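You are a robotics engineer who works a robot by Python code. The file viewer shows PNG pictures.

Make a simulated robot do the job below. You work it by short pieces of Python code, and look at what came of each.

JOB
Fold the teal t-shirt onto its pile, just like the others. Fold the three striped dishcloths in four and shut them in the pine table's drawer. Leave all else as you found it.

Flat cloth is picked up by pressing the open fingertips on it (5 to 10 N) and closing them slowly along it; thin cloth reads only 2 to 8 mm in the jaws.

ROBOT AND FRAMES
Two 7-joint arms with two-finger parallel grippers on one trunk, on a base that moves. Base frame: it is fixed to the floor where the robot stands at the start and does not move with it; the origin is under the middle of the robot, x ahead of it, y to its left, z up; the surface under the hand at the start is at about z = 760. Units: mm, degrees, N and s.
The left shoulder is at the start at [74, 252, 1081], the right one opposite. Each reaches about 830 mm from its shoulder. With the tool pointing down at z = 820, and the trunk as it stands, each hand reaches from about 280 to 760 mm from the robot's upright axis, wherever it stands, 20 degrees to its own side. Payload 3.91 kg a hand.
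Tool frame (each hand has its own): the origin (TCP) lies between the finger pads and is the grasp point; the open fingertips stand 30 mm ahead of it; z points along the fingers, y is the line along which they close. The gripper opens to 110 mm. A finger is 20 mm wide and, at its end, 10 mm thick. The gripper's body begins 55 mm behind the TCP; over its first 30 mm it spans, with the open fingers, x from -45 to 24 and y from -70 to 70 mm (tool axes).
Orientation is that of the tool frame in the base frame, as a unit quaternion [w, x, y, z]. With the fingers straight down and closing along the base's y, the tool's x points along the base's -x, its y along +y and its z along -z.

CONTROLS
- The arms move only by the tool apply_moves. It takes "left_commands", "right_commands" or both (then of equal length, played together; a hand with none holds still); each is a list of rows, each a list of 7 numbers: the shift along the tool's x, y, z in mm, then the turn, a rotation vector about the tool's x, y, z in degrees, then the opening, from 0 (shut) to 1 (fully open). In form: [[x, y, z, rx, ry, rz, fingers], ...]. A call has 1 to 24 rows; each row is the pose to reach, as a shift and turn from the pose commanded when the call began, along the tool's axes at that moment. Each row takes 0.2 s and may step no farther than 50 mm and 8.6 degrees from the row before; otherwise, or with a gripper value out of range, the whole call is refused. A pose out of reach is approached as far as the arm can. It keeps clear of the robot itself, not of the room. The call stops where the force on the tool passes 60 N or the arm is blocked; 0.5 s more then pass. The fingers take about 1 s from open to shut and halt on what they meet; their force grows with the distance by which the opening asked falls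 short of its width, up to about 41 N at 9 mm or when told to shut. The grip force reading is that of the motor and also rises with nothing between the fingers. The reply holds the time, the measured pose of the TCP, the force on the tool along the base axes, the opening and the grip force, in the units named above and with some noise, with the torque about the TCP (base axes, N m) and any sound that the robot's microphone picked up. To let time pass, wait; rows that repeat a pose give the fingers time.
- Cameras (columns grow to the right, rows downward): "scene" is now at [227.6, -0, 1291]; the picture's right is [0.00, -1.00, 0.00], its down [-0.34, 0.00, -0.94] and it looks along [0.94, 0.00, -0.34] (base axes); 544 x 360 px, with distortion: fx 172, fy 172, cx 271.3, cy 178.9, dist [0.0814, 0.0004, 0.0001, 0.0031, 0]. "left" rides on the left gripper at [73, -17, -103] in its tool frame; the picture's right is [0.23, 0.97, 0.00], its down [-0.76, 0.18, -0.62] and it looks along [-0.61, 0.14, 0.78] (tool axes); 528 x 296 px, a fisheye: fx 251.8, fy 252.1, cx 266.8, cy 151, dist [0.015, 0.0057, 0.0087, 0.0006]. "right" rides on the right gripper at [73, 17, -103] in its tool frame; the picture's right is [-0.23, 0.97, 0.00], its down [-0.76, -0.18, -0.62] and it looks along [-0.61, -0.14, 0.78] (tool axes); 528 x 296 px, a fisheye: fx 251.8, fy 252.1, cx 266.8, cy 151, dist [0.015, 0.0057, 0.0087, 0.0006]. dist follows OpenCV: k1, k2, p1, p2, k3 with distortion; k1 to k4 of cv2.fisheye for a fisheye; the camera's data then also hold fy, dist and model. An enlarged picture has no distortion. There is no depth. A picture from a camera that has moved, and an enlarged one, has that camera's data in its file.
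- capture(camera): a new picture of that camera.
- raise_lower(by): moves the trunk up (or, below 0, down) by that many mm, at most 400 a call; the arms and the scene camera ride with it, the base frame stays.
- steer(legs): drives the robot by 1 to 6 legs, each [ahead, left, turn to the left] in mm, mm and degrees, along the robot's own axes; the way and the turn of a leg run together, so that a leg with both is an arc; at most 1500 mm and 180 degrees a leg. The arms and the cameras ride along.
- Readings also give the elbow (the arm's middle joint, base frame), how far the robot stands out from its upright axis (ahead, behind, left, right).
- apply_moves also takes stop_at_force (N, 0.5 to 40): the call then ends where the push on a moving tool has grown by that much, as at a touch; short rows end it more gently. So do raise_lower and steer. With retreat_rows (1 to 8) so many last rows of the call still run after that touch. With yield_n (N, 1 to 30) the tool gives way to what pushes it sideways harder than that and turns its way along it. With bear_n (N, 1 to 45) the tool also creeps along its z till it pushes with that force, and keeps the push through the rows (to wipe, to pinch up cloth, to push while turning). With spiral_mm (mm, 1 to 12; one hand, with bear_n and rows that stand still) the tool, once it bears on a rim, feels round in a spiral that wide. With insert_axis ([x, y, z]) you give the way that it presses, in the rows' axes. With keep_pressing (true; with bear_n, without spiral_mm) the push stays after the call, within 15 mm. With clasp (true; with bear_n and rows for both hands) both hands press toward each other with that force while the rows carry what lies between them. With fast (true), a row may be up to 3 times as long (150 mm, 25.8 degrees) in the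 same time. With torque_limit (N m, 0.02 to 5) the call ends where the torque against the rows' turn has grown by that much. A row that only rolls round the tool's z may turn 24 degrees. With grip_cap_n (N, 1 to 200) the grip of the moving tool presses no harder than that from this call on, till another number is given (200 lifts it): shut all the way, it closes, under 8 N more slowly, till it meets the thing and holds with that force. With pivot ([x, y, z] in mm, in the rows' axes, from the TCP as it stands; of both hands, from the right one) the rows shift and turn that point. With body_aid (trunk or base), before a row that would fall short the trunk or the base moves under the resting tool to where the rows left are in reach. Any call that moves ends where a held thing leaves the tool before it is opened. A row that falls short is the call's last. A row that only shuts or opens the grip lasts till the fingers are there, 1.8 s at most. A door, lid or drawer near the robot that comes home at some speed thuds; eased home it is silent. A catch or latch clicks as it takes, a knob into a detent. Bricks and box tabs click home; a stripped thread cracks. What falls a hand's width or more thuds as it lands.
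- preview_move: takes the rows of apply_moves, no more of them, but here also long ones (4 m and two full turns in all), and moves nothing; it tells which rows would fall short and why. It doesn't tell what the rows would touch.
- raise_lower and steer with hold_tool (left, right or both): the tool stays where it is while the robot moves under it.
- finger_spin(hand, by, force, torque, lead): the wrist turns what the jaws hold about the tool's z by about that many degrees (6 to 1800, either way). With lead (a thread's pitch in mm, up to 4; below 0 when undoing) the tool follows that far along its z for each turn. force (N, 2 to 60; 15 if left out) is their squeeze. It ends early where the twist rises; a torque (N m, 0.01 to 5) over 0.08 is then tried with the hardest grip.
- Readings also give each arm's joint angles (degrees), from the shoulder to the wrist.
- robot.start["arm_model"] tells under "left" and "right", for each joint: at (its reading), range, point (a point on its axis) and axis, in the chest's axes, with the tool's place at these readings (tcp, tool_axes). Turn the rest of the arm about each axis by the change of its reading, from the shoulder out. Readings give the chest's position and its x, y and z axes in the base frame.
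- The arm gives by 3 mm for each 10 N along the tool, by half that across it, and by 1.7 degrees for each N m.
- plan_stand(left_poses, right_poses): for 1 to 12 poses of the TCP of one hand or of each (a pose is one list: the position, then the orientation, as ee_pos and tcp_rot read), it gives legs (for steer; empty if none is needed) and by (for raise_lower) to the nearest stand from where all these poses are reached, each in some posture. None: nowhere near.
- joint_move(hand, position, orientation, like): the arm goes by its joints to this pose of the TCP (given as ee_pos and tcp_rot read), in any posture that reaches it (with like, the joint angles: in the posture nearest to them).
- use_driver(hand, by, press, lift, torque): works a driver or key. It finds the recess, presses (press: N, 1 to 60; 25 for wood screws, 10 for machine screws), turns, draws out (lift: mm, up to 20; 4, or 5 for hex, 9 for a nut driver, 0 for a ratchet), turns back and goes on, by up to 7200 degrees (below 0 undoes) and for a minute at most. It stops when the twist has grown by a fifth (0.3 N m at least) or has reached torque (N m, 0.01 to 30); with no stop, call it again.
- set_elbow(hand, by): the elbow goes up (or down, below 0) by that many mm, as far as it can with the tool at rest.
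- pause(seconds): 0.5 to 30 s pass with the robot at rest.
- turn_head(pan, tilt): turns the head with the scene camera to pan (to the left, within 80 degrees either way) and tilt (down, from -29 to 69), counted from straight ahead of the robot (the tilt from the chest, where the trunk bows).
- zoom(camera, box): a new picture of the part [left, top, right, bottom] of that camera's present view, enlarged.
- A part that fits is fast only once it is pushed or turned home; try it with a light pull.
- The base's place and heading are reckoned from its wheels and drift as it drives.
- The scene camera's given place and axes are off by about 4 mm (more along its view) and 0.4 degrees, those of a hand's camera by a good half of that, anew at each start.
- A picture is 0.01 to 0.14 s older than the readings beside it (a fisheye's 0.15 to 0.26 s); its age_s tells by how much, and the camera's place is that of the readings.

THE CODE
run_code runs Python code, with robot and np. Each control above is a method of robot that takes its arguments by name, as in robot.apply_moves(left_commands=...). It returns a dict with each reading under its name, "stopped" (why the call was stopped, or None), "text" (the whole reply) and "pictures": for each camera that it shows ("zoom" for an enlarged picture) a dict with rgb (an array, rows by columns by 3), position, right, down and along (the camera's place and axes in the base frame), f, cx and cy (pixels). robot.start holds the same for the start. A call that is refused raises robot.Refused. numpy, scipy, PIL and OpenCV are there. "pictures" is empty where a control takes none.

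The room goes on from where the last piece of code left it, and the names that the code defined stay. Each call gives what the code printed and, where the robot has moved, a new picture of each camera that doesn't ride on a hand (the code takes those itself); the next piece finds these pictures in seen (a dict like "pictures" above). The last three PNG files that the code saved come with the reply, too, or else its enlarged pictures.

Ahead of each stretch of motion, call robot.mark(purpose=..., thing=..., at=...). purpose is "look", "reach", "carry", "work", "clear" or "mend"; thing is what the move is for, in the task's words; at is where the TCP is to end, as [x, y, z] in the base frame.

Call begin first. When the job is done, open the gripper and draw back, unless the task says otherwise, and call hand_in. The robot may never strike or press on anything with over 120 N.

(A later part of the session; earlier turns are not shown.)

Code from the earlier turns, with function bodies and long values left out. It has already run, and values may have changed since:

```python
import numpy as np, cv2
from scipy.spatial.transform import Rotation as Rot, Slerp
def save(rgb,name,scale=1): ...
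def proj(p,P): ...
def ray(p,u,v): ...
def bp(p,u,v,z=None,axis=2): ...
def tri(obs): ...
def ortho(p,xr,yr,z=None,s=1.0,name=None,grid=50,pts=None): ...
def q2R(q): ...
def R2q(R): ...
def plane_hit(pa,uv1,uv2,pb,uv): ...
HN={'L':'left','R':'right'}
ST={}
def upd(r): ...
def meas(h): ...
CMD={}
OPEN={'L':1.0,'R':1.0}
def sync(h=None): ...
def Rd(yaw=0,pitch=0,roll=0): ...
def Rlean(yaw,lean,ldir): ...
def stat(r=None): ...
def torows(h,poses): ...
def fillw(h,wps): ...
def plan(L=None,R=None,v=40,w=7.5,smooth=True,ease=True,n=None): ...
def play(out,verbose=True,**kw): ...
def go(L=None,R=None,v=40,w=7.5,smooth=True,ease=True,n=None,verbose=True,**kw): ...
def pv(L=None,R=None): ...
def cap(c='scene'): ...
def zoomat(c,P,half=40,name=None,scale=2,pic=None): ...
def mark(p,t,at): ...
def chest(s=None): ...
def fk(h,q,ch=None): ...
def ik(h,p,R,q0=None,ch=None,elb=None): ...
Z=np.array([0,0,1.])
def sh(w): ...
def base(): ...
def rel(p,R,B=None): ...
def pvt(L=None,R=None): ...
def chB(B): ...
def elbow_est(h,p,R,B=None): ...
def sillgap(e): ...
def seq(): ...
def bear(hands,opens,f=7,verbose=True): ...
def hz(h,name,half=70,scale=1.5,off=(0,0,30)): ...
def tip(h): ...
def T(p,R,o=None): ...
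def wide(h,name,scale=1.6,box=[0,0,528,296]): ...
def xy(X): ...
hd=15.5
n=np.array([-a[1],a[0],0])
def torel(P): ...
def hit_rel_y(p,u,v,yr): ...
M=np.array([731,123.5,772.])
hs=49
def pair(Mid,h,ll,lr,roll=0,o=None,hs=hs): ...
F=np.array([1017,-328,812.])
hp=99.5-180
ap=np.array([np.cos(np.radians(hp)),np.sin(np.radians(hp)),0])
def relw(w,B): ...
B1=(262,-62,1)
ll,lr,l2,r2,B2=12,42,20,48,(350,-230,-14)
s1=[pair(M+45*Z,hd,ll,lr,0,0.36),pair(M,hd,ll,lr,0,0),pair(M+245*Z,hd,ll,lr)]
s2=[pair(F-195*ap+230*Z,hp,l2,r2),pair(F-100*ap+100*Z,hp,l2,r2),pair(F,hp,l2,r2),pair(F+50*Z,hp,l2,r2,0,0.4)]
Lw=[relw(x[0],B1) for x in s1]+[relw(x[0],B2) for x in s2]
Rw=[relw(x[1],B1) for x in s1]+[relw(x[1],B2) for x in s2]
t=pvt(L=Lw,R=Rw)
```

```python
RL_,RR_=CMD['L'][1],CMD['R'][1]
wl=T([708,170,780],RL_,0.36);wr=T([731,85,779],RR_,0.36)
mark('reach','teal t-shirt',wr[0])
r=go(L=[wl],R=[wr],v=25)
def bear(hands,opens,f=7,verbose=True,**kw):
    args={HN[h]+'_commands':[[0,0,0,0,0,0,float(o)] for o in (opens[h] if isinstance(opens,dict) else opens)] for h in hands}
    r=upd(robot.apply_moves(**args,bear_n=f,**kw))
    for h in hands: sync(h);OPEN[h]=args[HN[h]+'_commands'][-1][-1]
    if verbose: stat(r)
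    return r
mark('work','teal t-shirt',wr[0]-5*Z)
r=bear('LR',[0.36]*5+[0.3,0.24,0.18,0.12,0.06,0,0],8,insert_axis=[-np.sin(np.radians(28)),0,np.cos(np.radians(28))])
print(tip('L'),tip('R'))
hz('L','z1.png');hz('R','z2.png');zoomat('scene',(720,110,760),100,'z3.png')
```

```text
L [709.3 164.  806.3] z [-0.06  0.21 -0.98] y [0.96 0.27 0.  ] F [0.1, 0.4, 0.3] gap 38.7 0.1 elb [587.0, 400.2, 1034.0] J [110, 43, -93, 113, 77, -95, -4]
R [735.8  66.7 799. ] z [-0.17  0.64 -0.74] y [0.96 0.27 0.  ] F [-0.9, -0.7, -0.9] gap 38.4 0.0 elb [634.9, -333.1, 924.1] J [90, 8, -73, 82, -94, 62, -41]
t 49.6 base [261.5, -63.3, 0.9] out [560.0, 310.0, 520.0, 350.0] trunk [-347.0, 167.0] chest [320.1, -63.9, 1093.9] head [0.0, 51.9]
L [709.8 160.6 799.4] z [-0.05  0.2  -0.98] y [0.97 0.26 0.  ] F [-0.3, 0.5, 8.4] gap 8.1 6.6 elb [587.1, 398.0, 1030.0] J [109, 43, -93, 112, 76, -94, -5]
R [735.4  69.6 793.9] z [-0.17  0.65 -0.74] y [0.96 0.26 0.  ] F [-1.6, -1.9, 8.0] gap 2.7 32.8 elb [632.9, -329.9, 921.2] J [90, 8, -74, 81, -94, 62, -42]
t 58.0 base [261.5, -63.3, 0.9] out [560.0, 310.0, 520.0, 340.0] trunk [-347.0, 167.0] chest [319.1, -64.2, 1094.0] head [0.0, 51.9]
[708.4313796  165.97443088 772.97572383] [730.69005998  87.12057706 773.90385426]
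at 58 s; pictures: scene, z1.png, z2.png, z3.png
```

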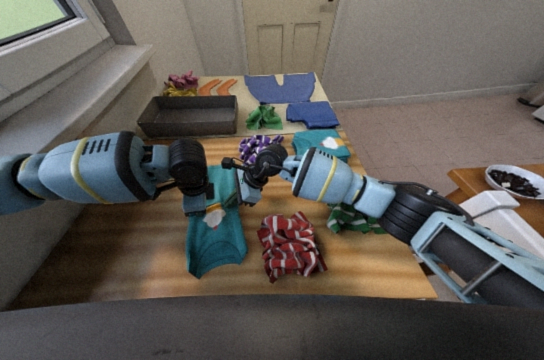

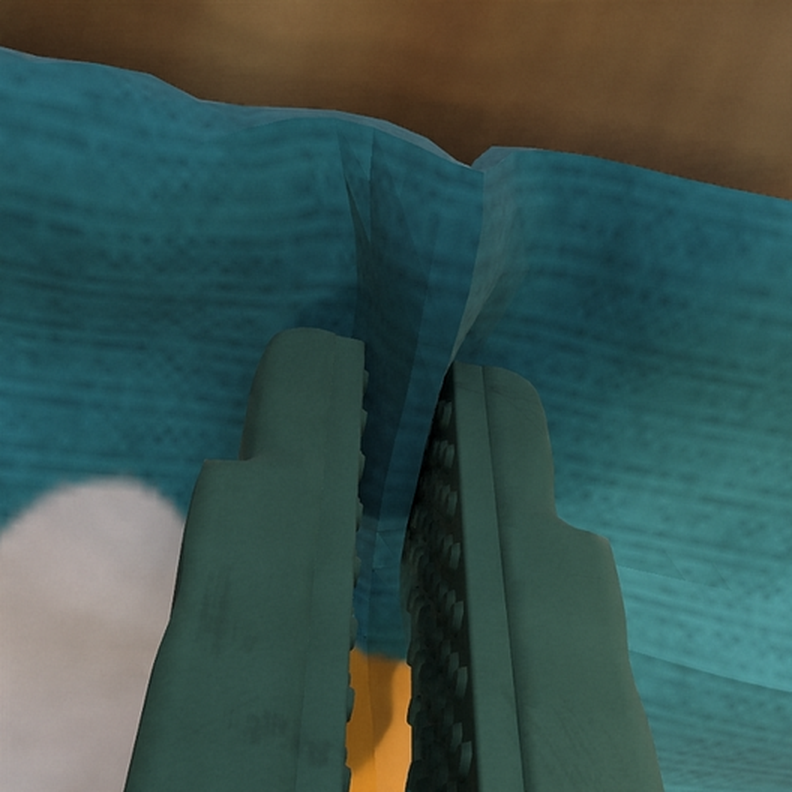

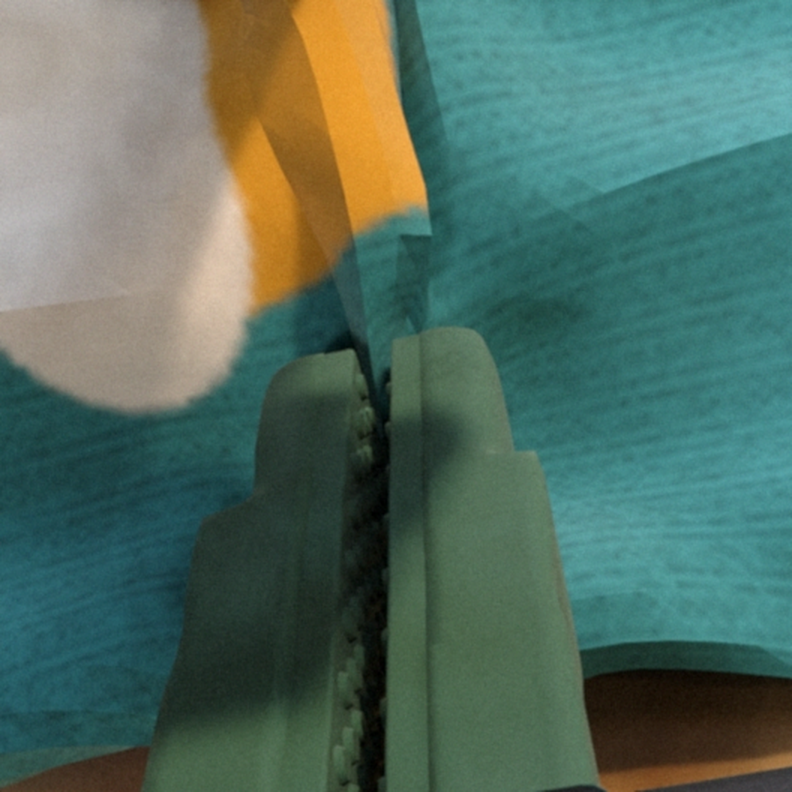

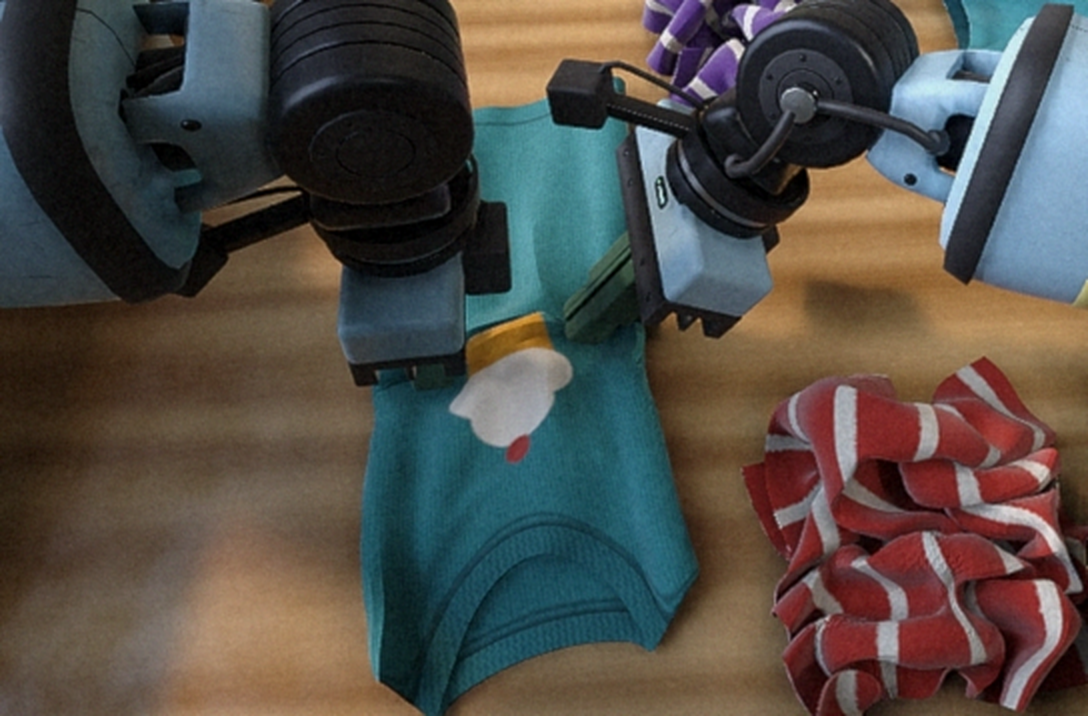

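```python
print([l for l in r['text'].split('\n') if not l.startswith(('left_','right_','chest'))])
tL,tR=tip('L'),tip('R');RL_,RR_=CMD['L'][1],CMD['R'][1]
mark('work','teal t-shirt',CMD['R'][0]+60*Z)
pl,pr=CMD['L'][0],CMD['R'][0]
r=play({'L':[(pl+h*Z,RL_,0) for h in (0,2,8,20,36,52,60)],'R':[(pr+h*Z,RR_,0) for h in (0,2,8,20,36,52,60)]})
hz('L','z1.png',110);hz('R','z2.png',110);zoomat('scene',(720,110,760),100,'z3.png')
```

```text
['clock: 58.0', "left joints allow a turn about the tool's z of: [170.0, -180.0]", "right joints allow a turn about the tool's z of: [230.0, -130.0]", 'trunk travel left (down, up): [-347.0, 167.0]', 'robot x, y, heading: [261.5, -63.3, 0.9]', 'stands out: [560.0, 310.0, 520.0, 340.0]', 'head pan, tilt: [0.0, 51.9]']
L [710.4 161.5 856. ] z [-0.05  0.2  -0.98] y [0.97 0.26 0.  ] F [0.3, 0.3, -0.2] gap 7.5 4.5 elb [587.9, 402.0, 1053.1] J [114, 43, -89, 115, 82, -100, -4]
R [734.9  69.7 849.5] z [-0.17  0.64 -0.75] y [0.96 0.26 0.  ] F [-0.8, -0.6, -1.2] gap 2.7 32.4 elb [646.1, -333.0, 947.1] J [95, 8, -71, 86, -93, 66, -36]
t 60.0 base [261.5, -63.3, 0.9] out [560.0, 310.0, 520.0, 340.0] trunk [-347.0, 167.0] chest [320.1, -63.8, 1093.7] head [0.0, 51.9]
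at 60 s; pictures: scene, z1.png, z2.png, z3.png
```

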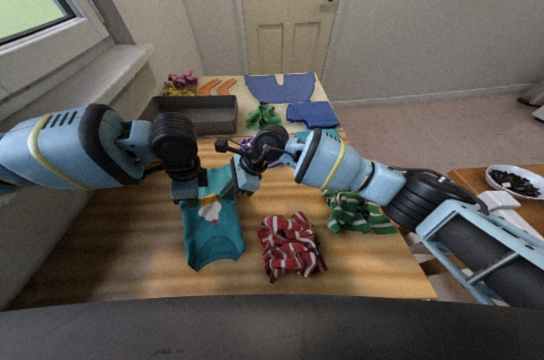

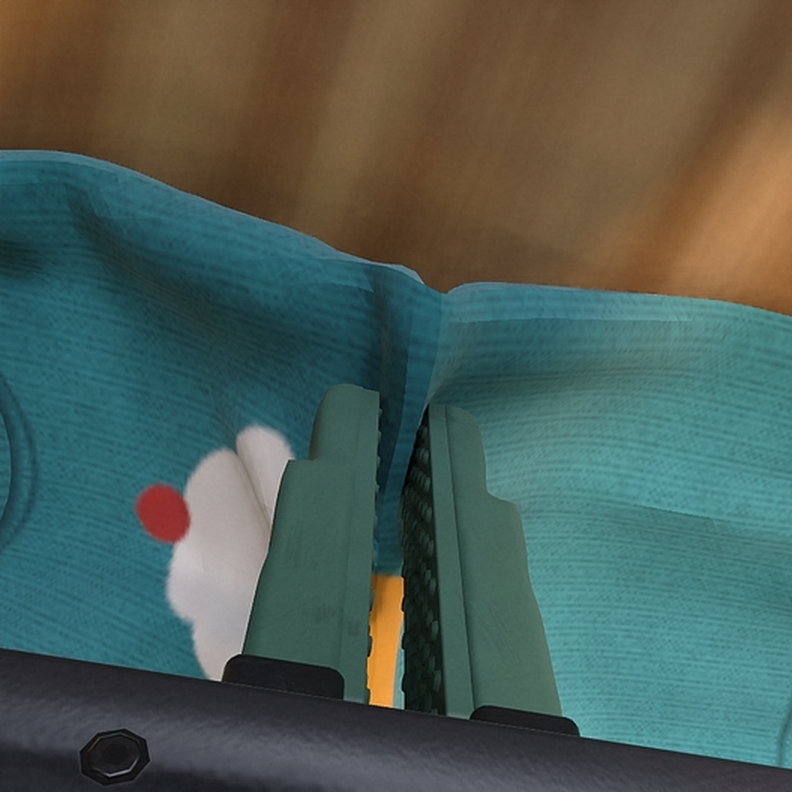

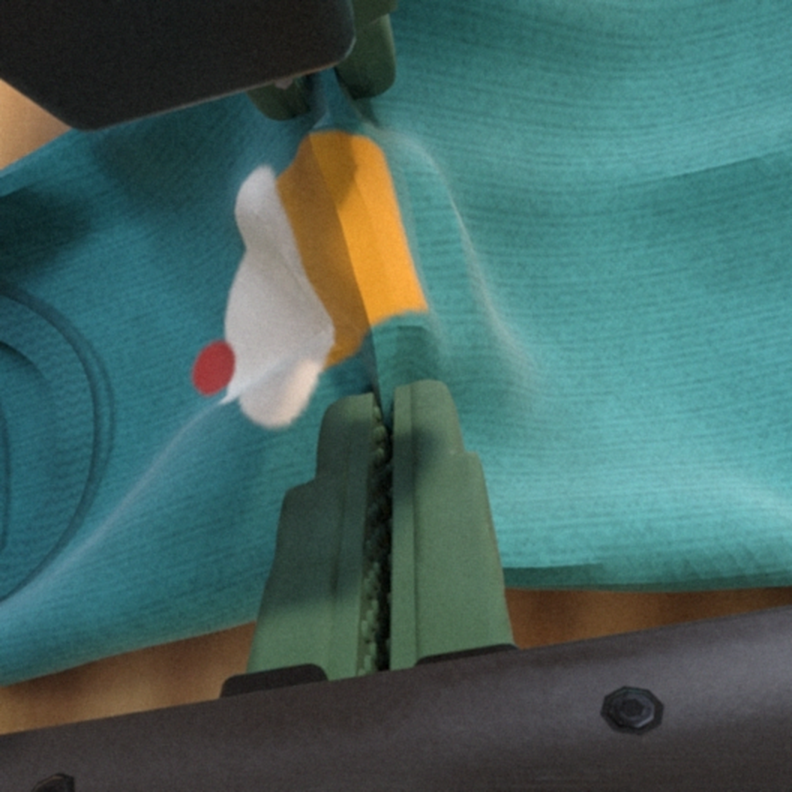

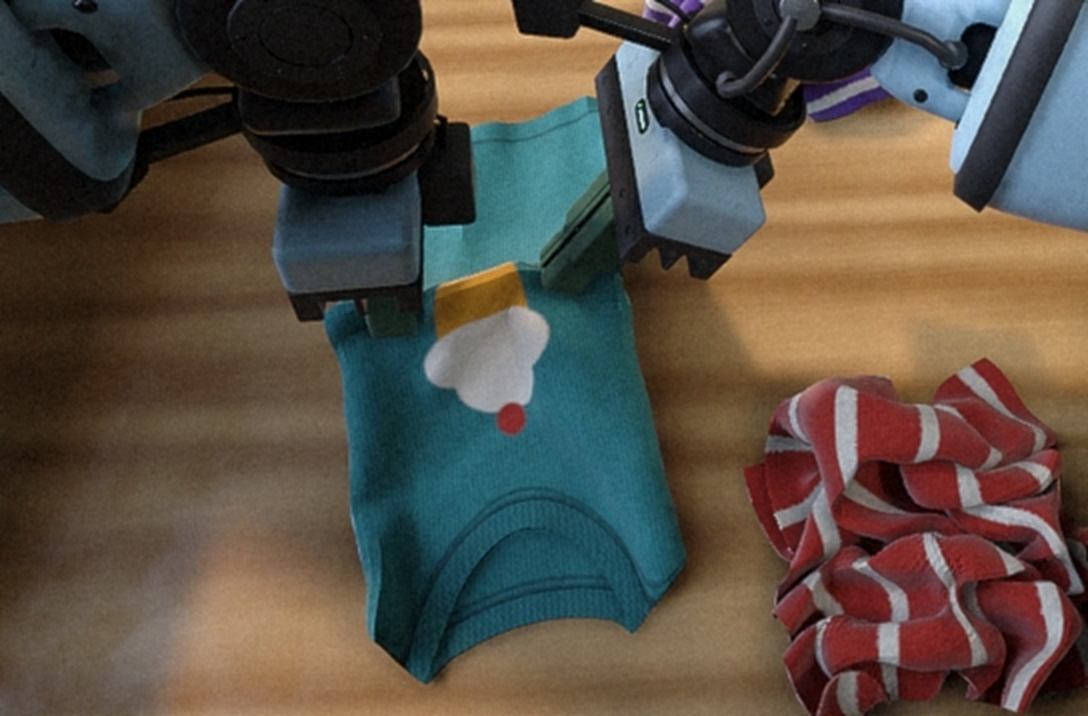

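```python
mark('work','teal t-shirt',pr+240*Z)
r=go(L=[(pl+240*Z,RL_,0)],R=[(pr+240*Z,RR_,0)],v=24,grip_cap_n=200)
W2=wide('R','z2.png');W1=wide('L','z1.png');zoomat('scene',(720,110,880),100,'z3.png')
```

```text
off R 5.2 0.6
L [ 711.2  160.3 1035.6] z [-0.05  0.2  -0.98] y [0.96 0.26 0.  ] F [0.4, 0.2, -0.4] gap 7.5 4.9 elb [574.0, 390.9, 1193.0] J [146, 41, -96, 109, 109, -105, -8]
R [ 735.6   70.2 1028.7] z [-0.18  0.64 -0.75] y [0.96 0.26 0.  ] F [-0.9, -0.5, -1.5] gap 2.7 31.9 elb [674.0, -316.3, 1043.9] J [112, 5, -62, 85, -82, 78, -26]
t 62.6 base [261.5, -63.3, 0.9] out [560.0, 310.0, 510.0, 330.0] trunk [-347.0, 167.0] chest [320.5, -63.9, 1092.6] head [0.0, 51.9]
at 65 s; pictures: scene, z2.png, z1.png, z3.png
```

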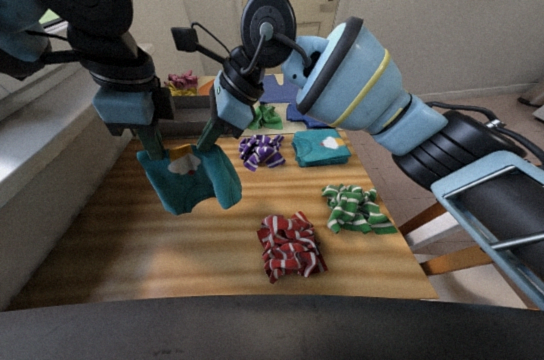

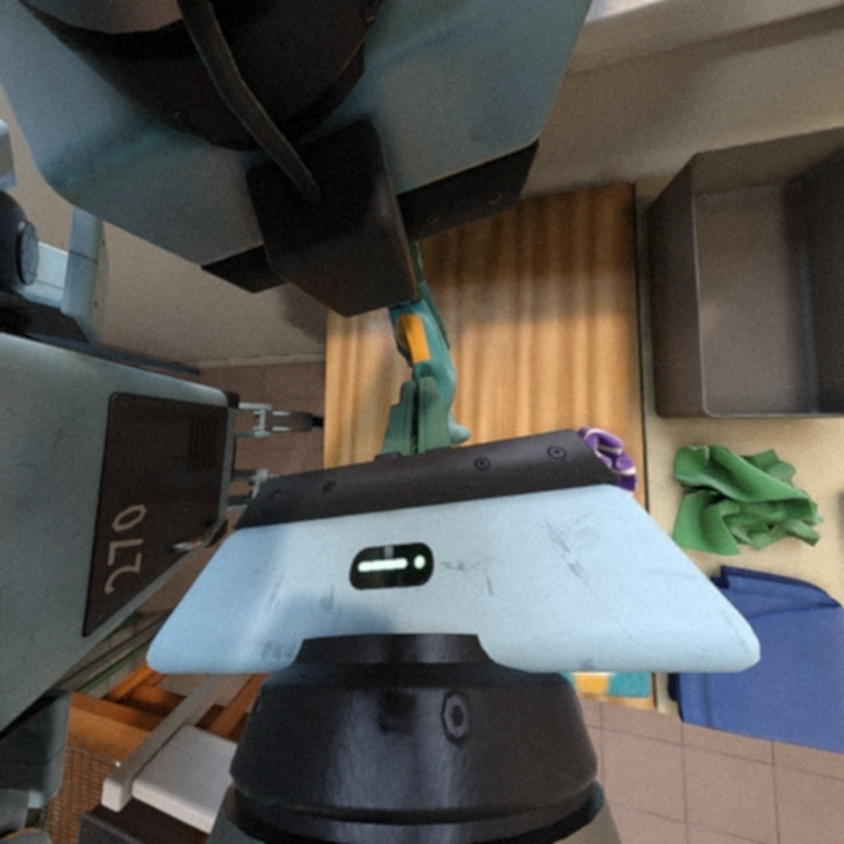

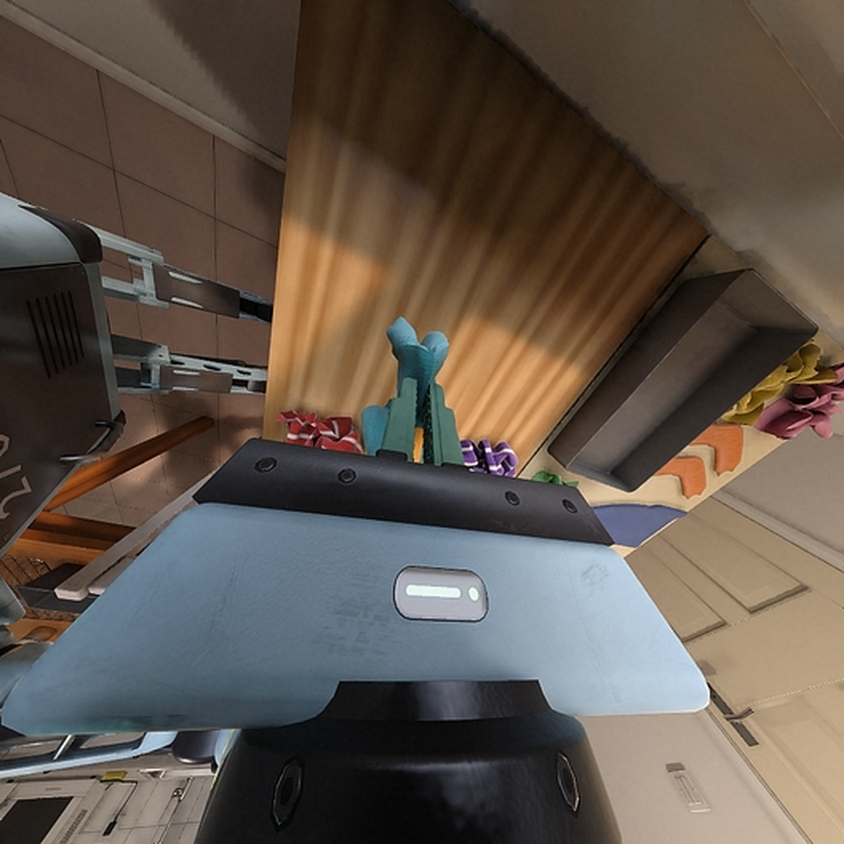

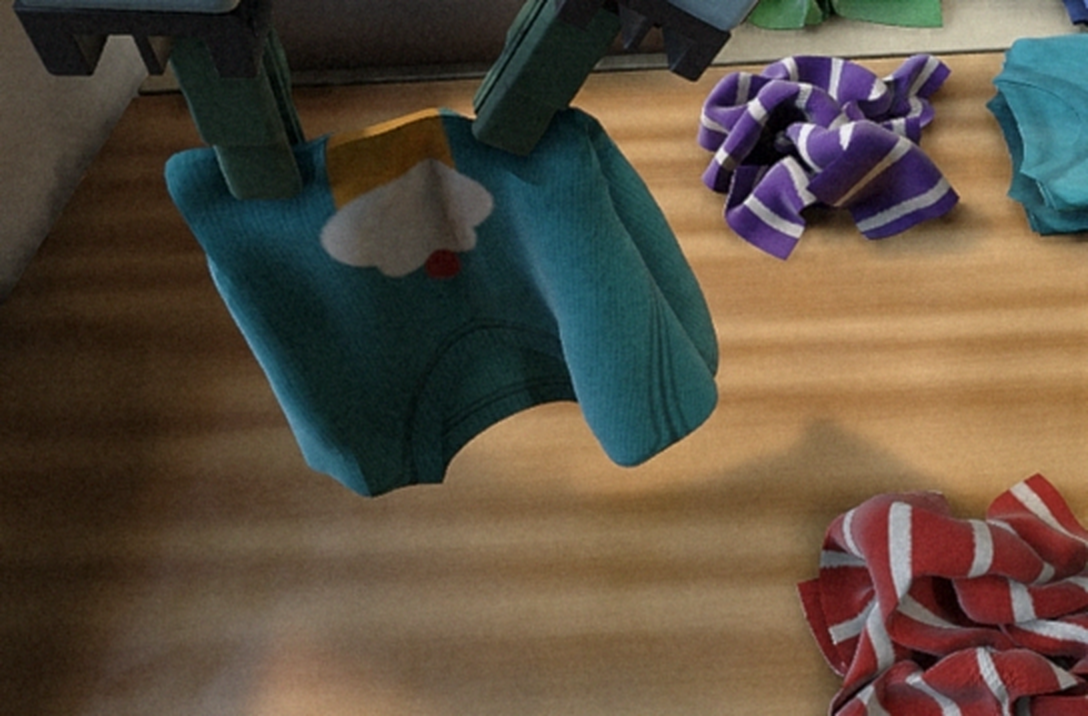

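```python
z2=zoomat('right',(730,90,880),75,'z2.png',1.8);z1=zoomat('left',(715,140,880),75,'z1.png',1.8);z3=zoomat('scene',(725,100,900),62,'z3.png',2)
ZP3=zoomat('scene',(1010,-240,790),40)
```

```text
at 65 s; pictures: z2.png, z1.png, z3.png
```

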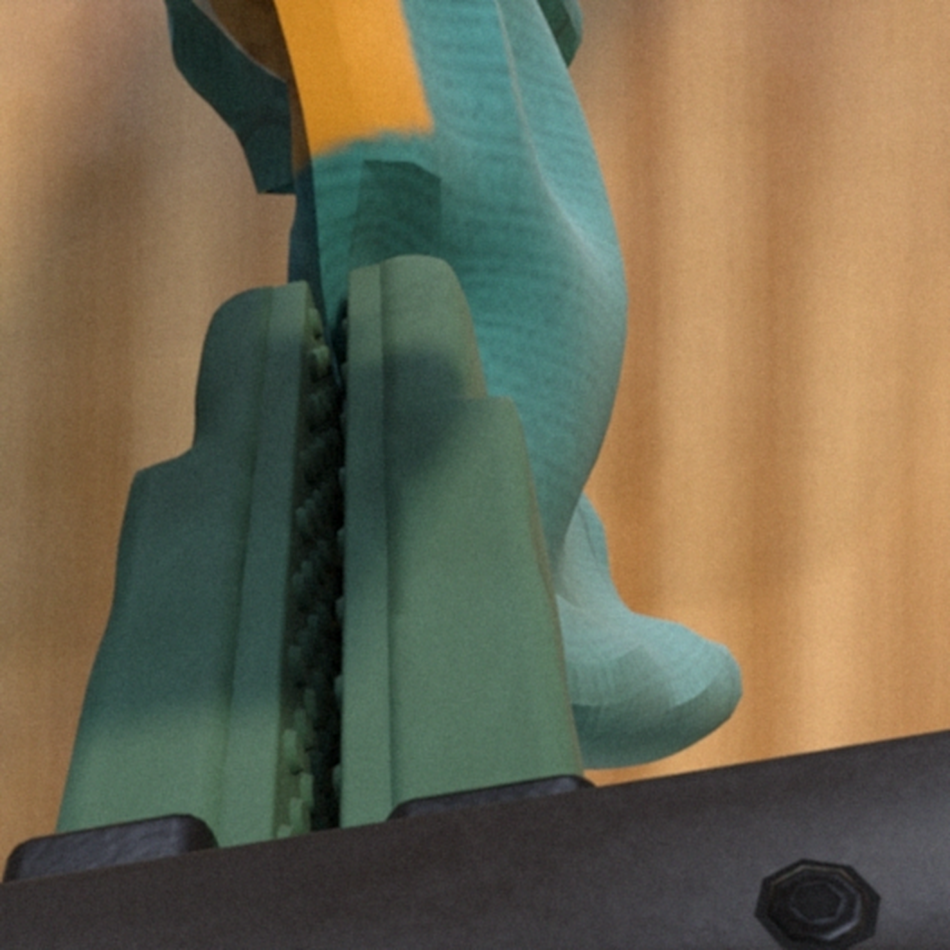

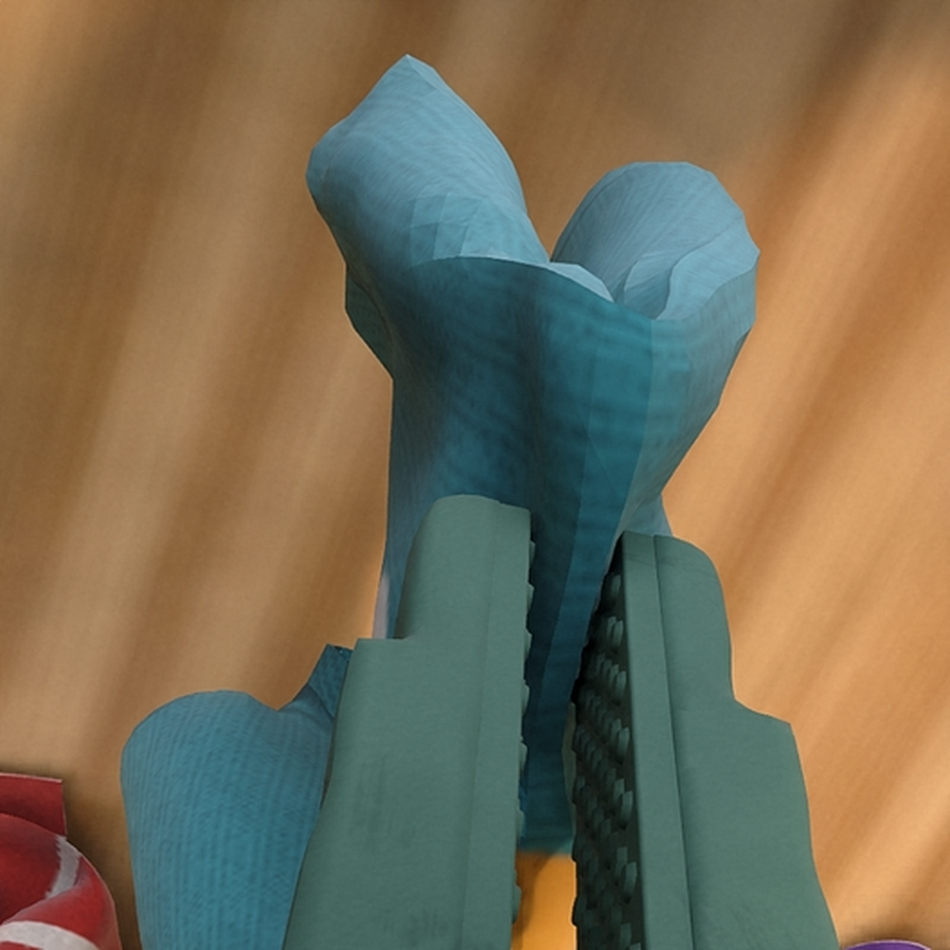

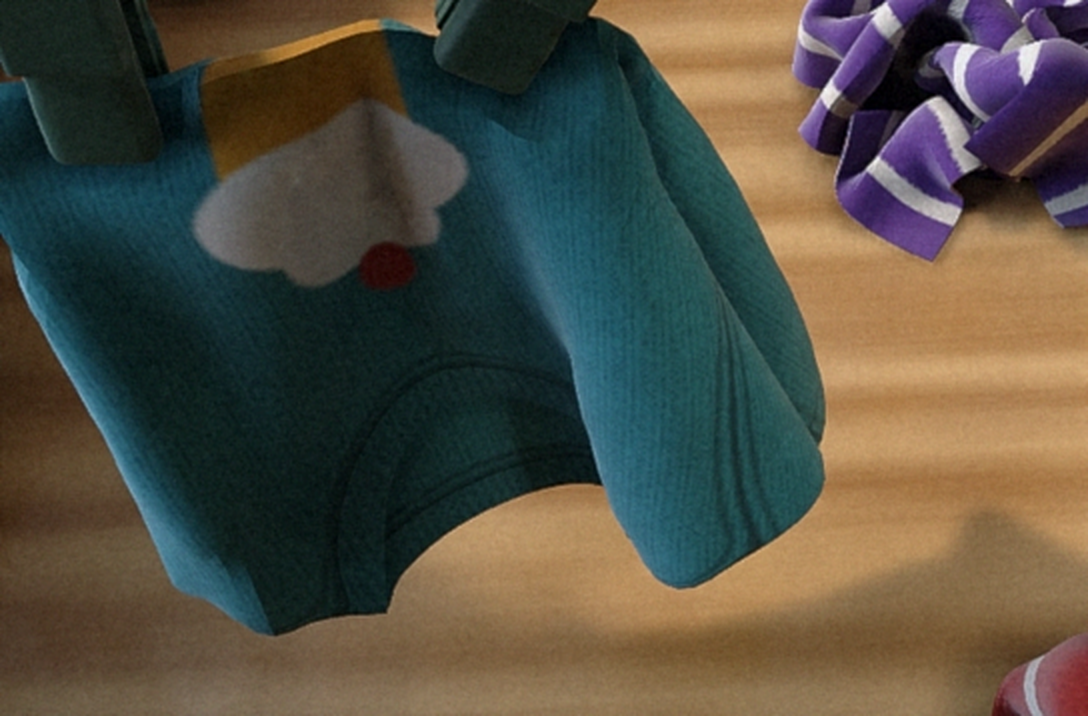

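```python
tL,tR=tip('L'),tip('R');print(tL,tR,np.linalg.norm(tL-tR))
M0=(tL+tR)/2;hs=float(np.linalg.norm((tL-tR)[:2])/2)+0.5;dz=(tL-tR)[2]
b,hb=base()
Mh,Rh=rel(F-215*ap+245*Z,Rot.identity(),B2);h1=hp+(hb-B2[2]);print(Mh,h1)
ws=[pair(M0+(Mh-M0)*s,hd+(h1-hd)*s,12+8*s,42+6*s,0,0,hs) for s in (0.2,0.4,0.6,0.8,1)]
Lw=[w[0] for w in ws];Rw=[w[1] for w in ws]
t=pvt(L=Lw,R=Rw);print(t,[elbow_est('L',*w[:2])[0].round() for w in Lw])
if 'every' in t:
    mark('carry','teal t-shirt',T(F-hs*np.array([1,0,0]),Rw[-1][1])[0])
    r=go(L=Lw,R=Rw,v=25,w=5.5)
    T2=Rot.from_euler('z',-(hb+B2[2])/2,degrees=True).apply(np.array([B2[0],B2[1],0])-b);print(T2)
```

```text
[ 708.4313796   165.97443088 1012.97572383] [ 730.86030333   87.52634265 1008.54229363] 81.71177682141665
[ 842.45440622  209.29970433 1057.        ] -65.6
right: row 5 (row 5: the arm would meet the robot's body; short by 16.0 mm and 7.0 degrees [array([ 588.,  389., 1163.]), array([ 589.,  386., 1167.]), array([ 589.,  385., 1170.]), array([ 587.,  385., 1174.]), array([ 586.,  385., 1178.])]
at 65 s; pictures: scene
```

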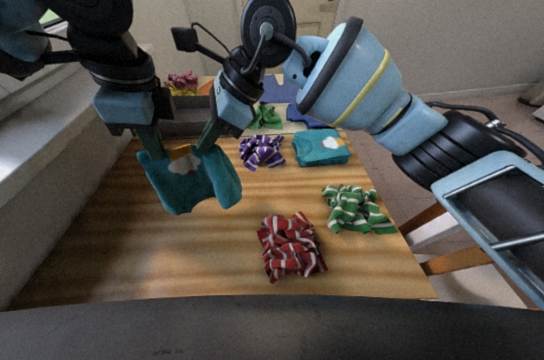

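```python
ws=[pair(M0+(Mh-M0)*s,hd+(h1-hd)*s,12+8*s,42+6*s,14*s,0,hs) for s in (0.2,0.4,0.6,0.8,1)]
Lw=[w[0] for w in ws];Rw=[w[1] for w in ws]
t=pvt(L=Lw,R=Rw);print(t)
if 'every' in t:
    mark('carry','teal t-shirt',[955,-336,830])
    r=go(L=Lw,R=Rw,v=25,w=5.5)
    T2=Rot.from_euler('z',-(hb+B2[2])/2,degrees=True).apply(np.array([B2[0],B2[1],0])-b);print(T2)
    if not r['bad'] and ST['left_finger_gap']>2 and ST['right_finger_gap']>1.5:
        r=upd(robot.steer(legs=[[float(T2[0]),float(T2[1]),B2[2]-hb]]));sync();stat(r)
    zoomat('scene',(950,-180,900),90,'z3.png');W2=wide('R','z2.png');W1=wide('L','z1.png')
```

```text
every row is in reach
L [ 876.   217.7 1077.5] z [ 0.22  0.35 -0.91] y [ 0.4  -0.88 -0.25] F [0.3, 0.4, -0.2] gap 4.8 41.1 elb [598.0, 345.0, 1213.9] J [148, 32, -104, 79, 88, -99, -116]
R [ 788.5  180.3 1075.4] z [ 0.61  0.46 -0.65] y [ 0.41 -0.88 -0.24] F [-0.1, 0.3, -0.6] gap 2.7 32.1 elb [655.0, -201.1, 1107.0] J [123, -14, -72, 77, -131, 77, 72]
t 68.9 base [261.5, -63.3, 0.9] out [680.0, 310.0, 480.0, 320.0] trunk [-347.0, 167.0] chest [320.3, -63.9, 1093.2] head [0.0, 51.9]
[ 106.93783957 -155.51668228    0.        ]
STOP stopped in leg 1: the robot was blocked (the scanner: something stands in the base's way); the commanded pose is now the measured one ['stops so far: 1', "stopped in leg 1: the robot was blocked (the scanner: something stands in the base's way); the commanded pose is now the measured one"]
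L [ 972.3   17.6 1077.4] z [ 0.26  0.32 -0.91] y [ 0.26 -0.93 -0.25] F [0.3, 0.3, -0.4] gap 4.8 40.4 elb [718.9, 186.0, 1213.7] J [148, 31, -104, 79, 88, -99, -116]
R [ 879.6   -5.3 1075.1] z [ 0.68  0.35 -0.65] y [ 0.26 -0.94 -0.24] F [-0.1, 0.6, -0.6] gap 2.7 32.1 elb [687.9, -361.1, 1106.9] J [123, -14, -72, 77, -131, 77, 72]
t 75.0 base [325.6, -161.9, -8.0] out [680.0, 310.0, 480.0, 320.0] trunk [-347.0, 167.0] chest [379.0, -172.0, 1093.2] head [0.0, 51.9]
at 75 s; pictures: scene, z3.png, z2.png, z1.png
```

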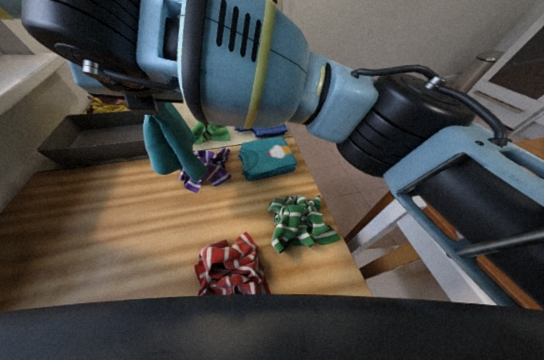

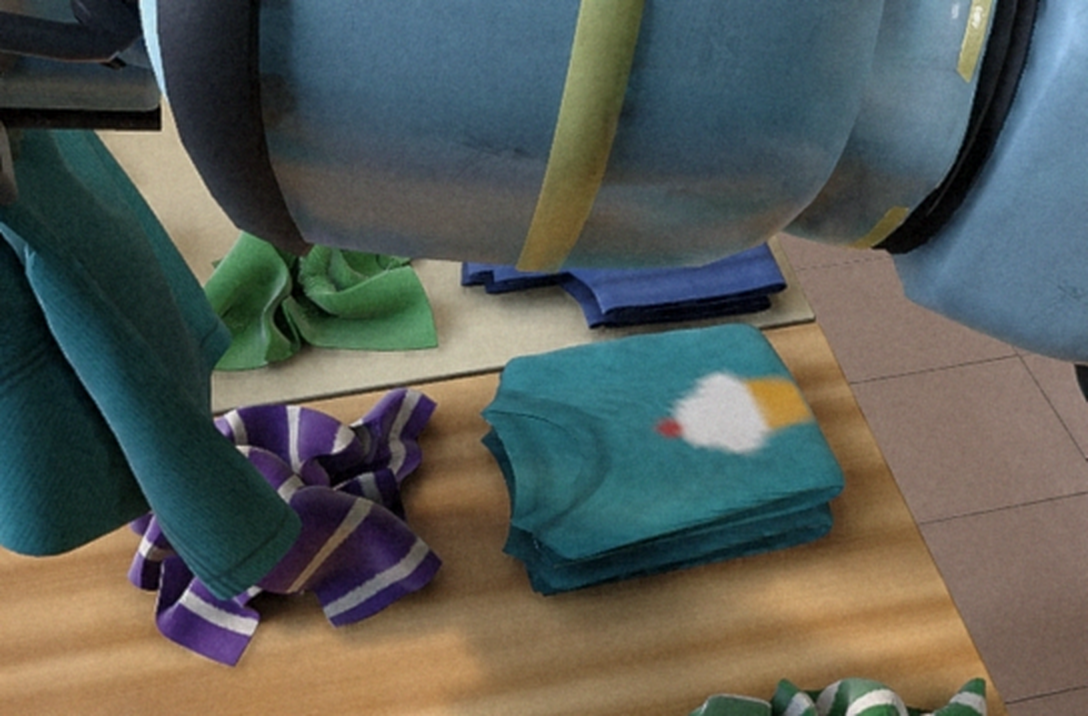

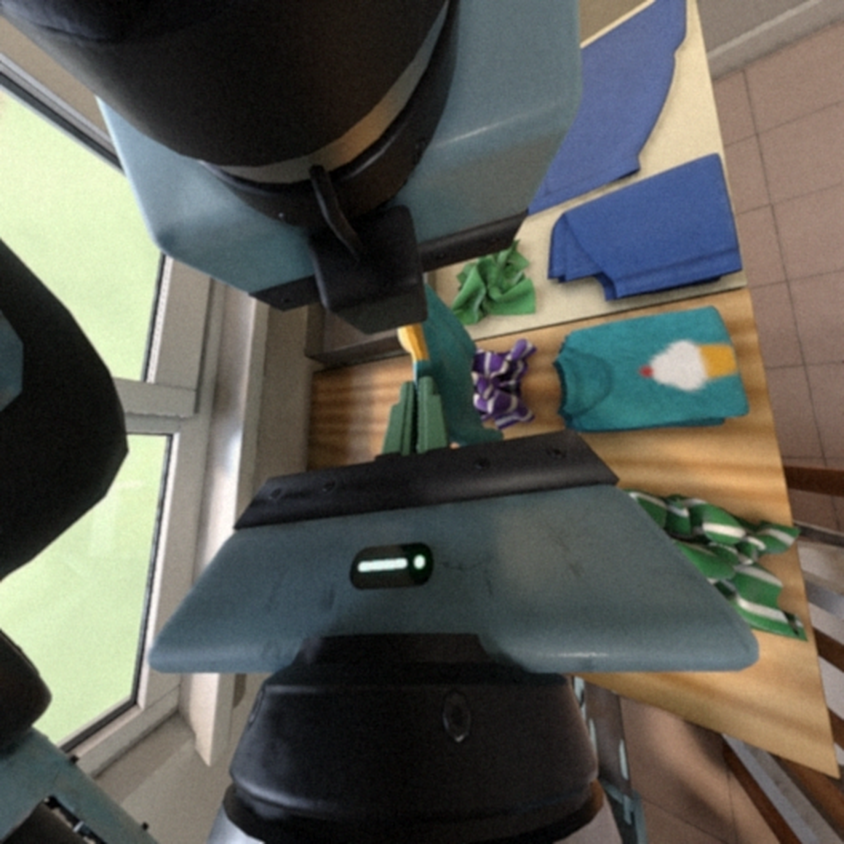

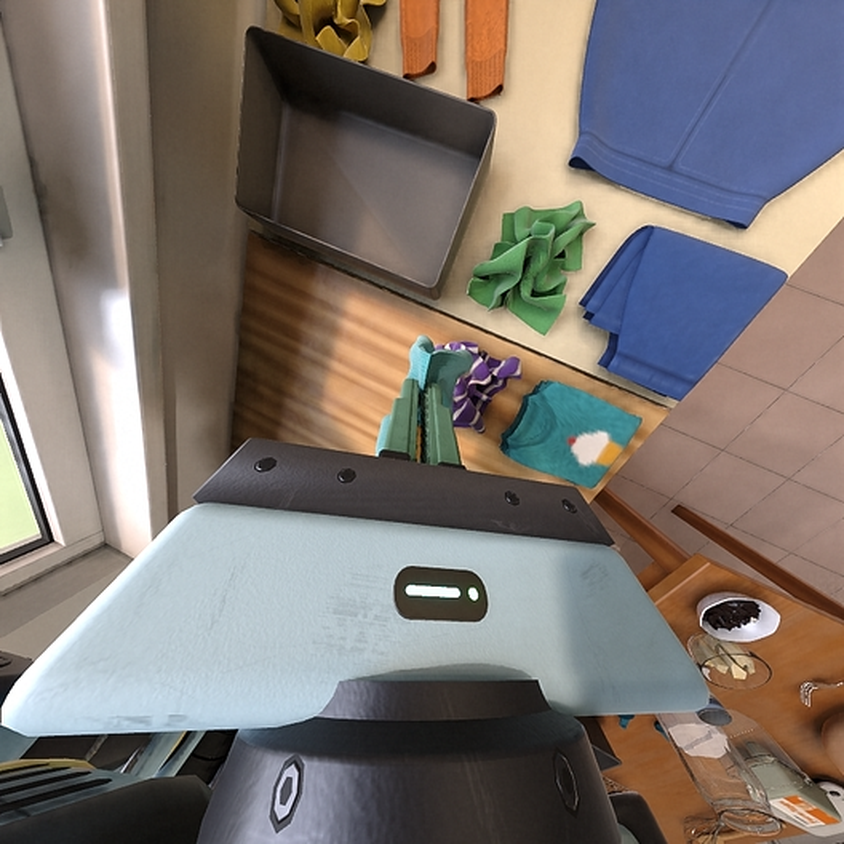

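```python
ZS=zoomat('scene',(1010,-240,790),42,'z3.png');ZR=zoomat('right',(1010,-240,790),75,'z2.png');ZL=zoomat('left',(1010,-240,790),70,'z1.png')
```

```text
at 75 s; pictures: z3.png, z2.png, z1.png
```

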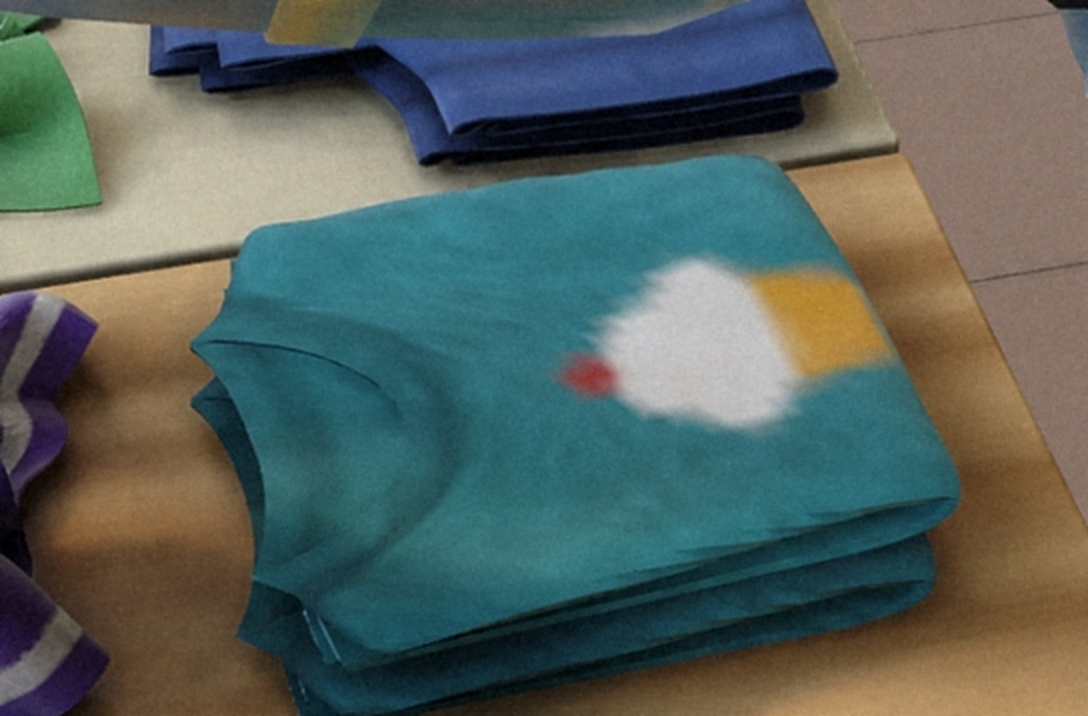

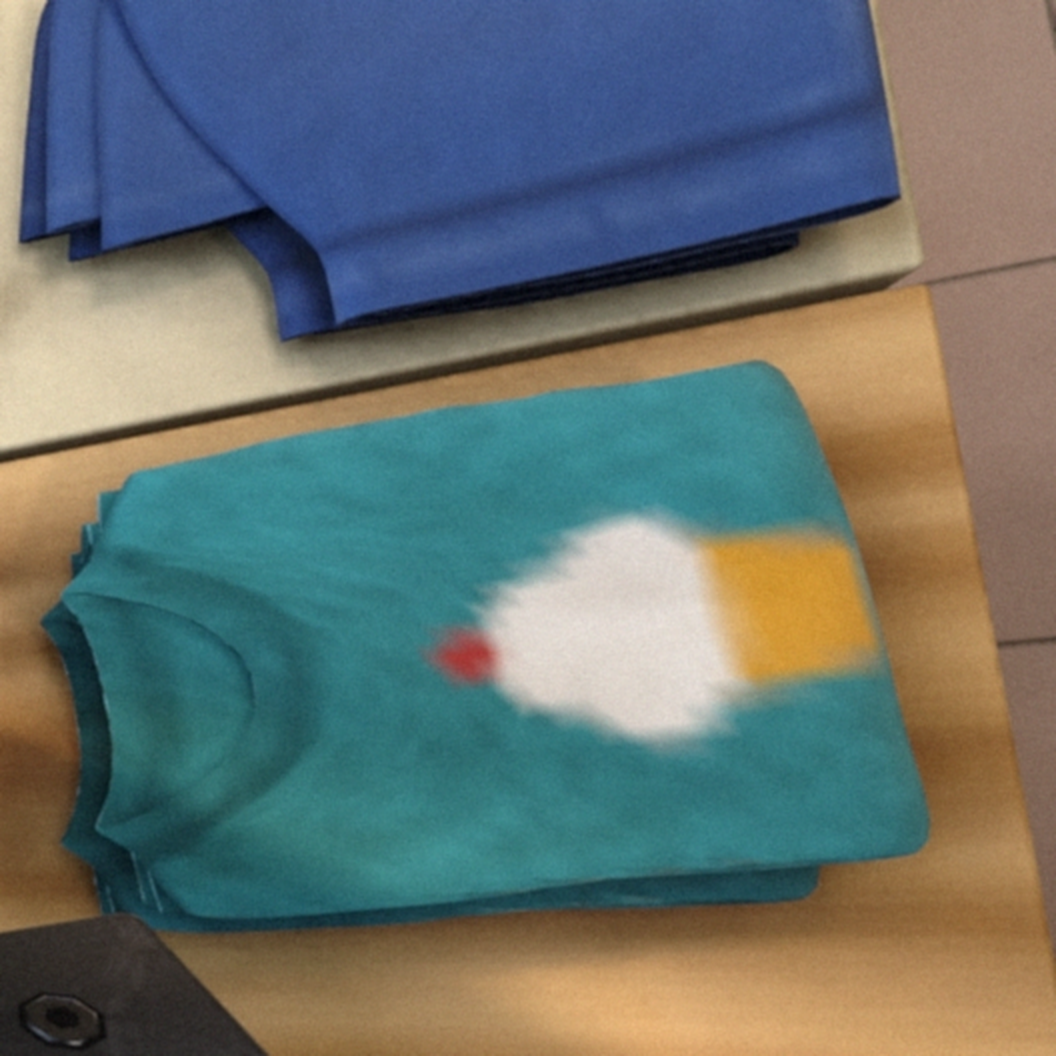

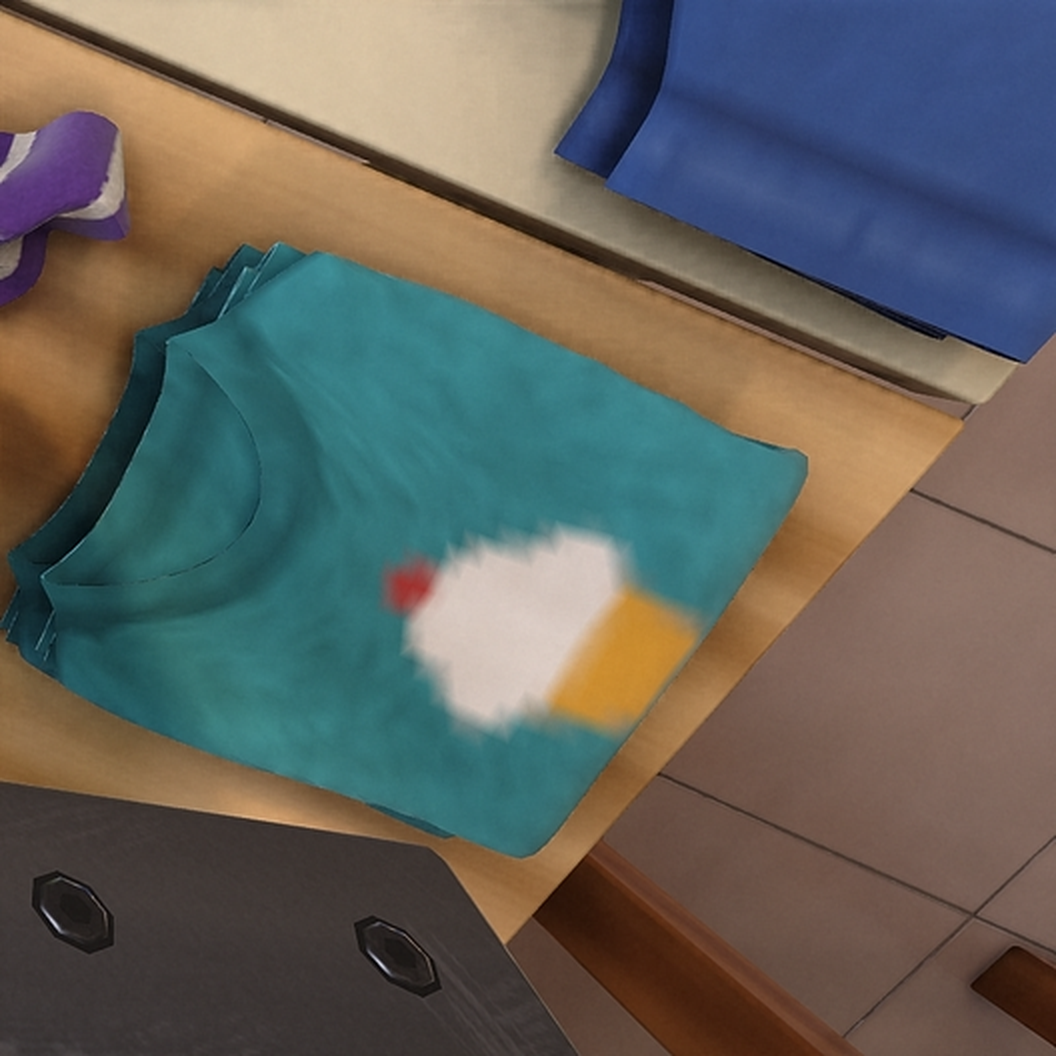

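```python
pts=dict(neckfar=((190,345),(63,597),(168,341)),necknear=((252,580),(96,828),(41,577)),cherry=((590,376),(465,657),(410,585)),
 foldfar=((770,160),(772,366),(805,460)),foldnear=((957,495),(926,835),(535,850)),shfar=((248,232),(127,477),(318,252)),tcorner=((902,153),(928,285),(962,422)),low_neckfar=((190,403),(42,622),(135,335)))
PP={}
for k,(s,r_,l) in pts.items():
    X,e=tri([(ZS,s[0]/2,s[1]/2),(ZR,r_[0]/2,r_[1]/2),(ZL,l[0]/2,l[1]/2)]);PP[k]=X;print(k,X.round(),e)
print(tip('L'),tip('R'))
```

```text
neckfar [1023. -133.  797.] [3.9, 6.9, 3.2]
necknear [ 933. -147.  795.] [3.9, 7.1, 3.7]
cherry [ 993. -246.  799.] [3.1, 7.8, 5.0]
foldfar [1084. -316.  796.] [2.3, 7.2, 5.3]
foldnear [ 935. -342.  798.] [2.1, 7.6, 6.8]
shfar [1068. -152.  800.] [3.5, 7.8, 4.6]
tcorner [1122. -371.  764.] [2.1, 7.8, 6.4]
low_neckfar [1021. -129.  777.] [4.1, 7.1, 3.4]
[ 979.41671814   26.15737823 1052.80073983] [ 897.86072363    4.23719857 1057.64755559]
at 75 s; pictures: none, as the robot has not moved
```

```python
NK=np.array([978.,-140,798]);hp=-80.5;ap=np.array([np.cos(np.radians(hp)),np.sin(np.radians(hp)),0]);nn=np.array([-ap[1],ap[0],0])
lay=[(-35,215,20,48,20),(-40,175,20,48,20),(15,168,21,48,18),(80,113,22,49,12),(130,63,24,50,6),(179,17,25,50,2),(183,60,25,50,2)]
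for H in (-20,-22,-24,-26):
    B2=(325.6,-161.9,H)
    s2=[pair(NK+X*ap+h*Z,hp,l2,r2,ro,0,hs) for X,h,l2,r2,ro in lay]
    print(H,pvt(L=[relw(x[0],B2) for x in s2],R=[relw(x[1],B2) for x in s2]),[(round(elbow_est('L',*x[0][:2],B2)[1])) for x in s2],elbow_est('R',*s2[-2][1][:2],B2)[0].round())
```

```text
-20 every row is in reach [538, 528, 553, 574, 589, 616, 616] [ 596. -574. 1015.]
-22 every row is in reach [530, 519, 544, 565, 580, 607, 607] [ 590. -567. 1015.]
-24 right: row 1 (row 1: the arm would meet the robot's body; short by 20.0 mm and 4.0 degrees [521, 511, 535, 556, 571, 598, 598] [ 583. -561. 1015.]
-26 right: row 1, 2 (row 1: the arm would meet the robot's body; short by 67.0 mm and 12.0 degrees [513, 502, 526, 547, 562, 589, 589] [ 577. -553. 1015.]
at 75 s; pictures: scene
```

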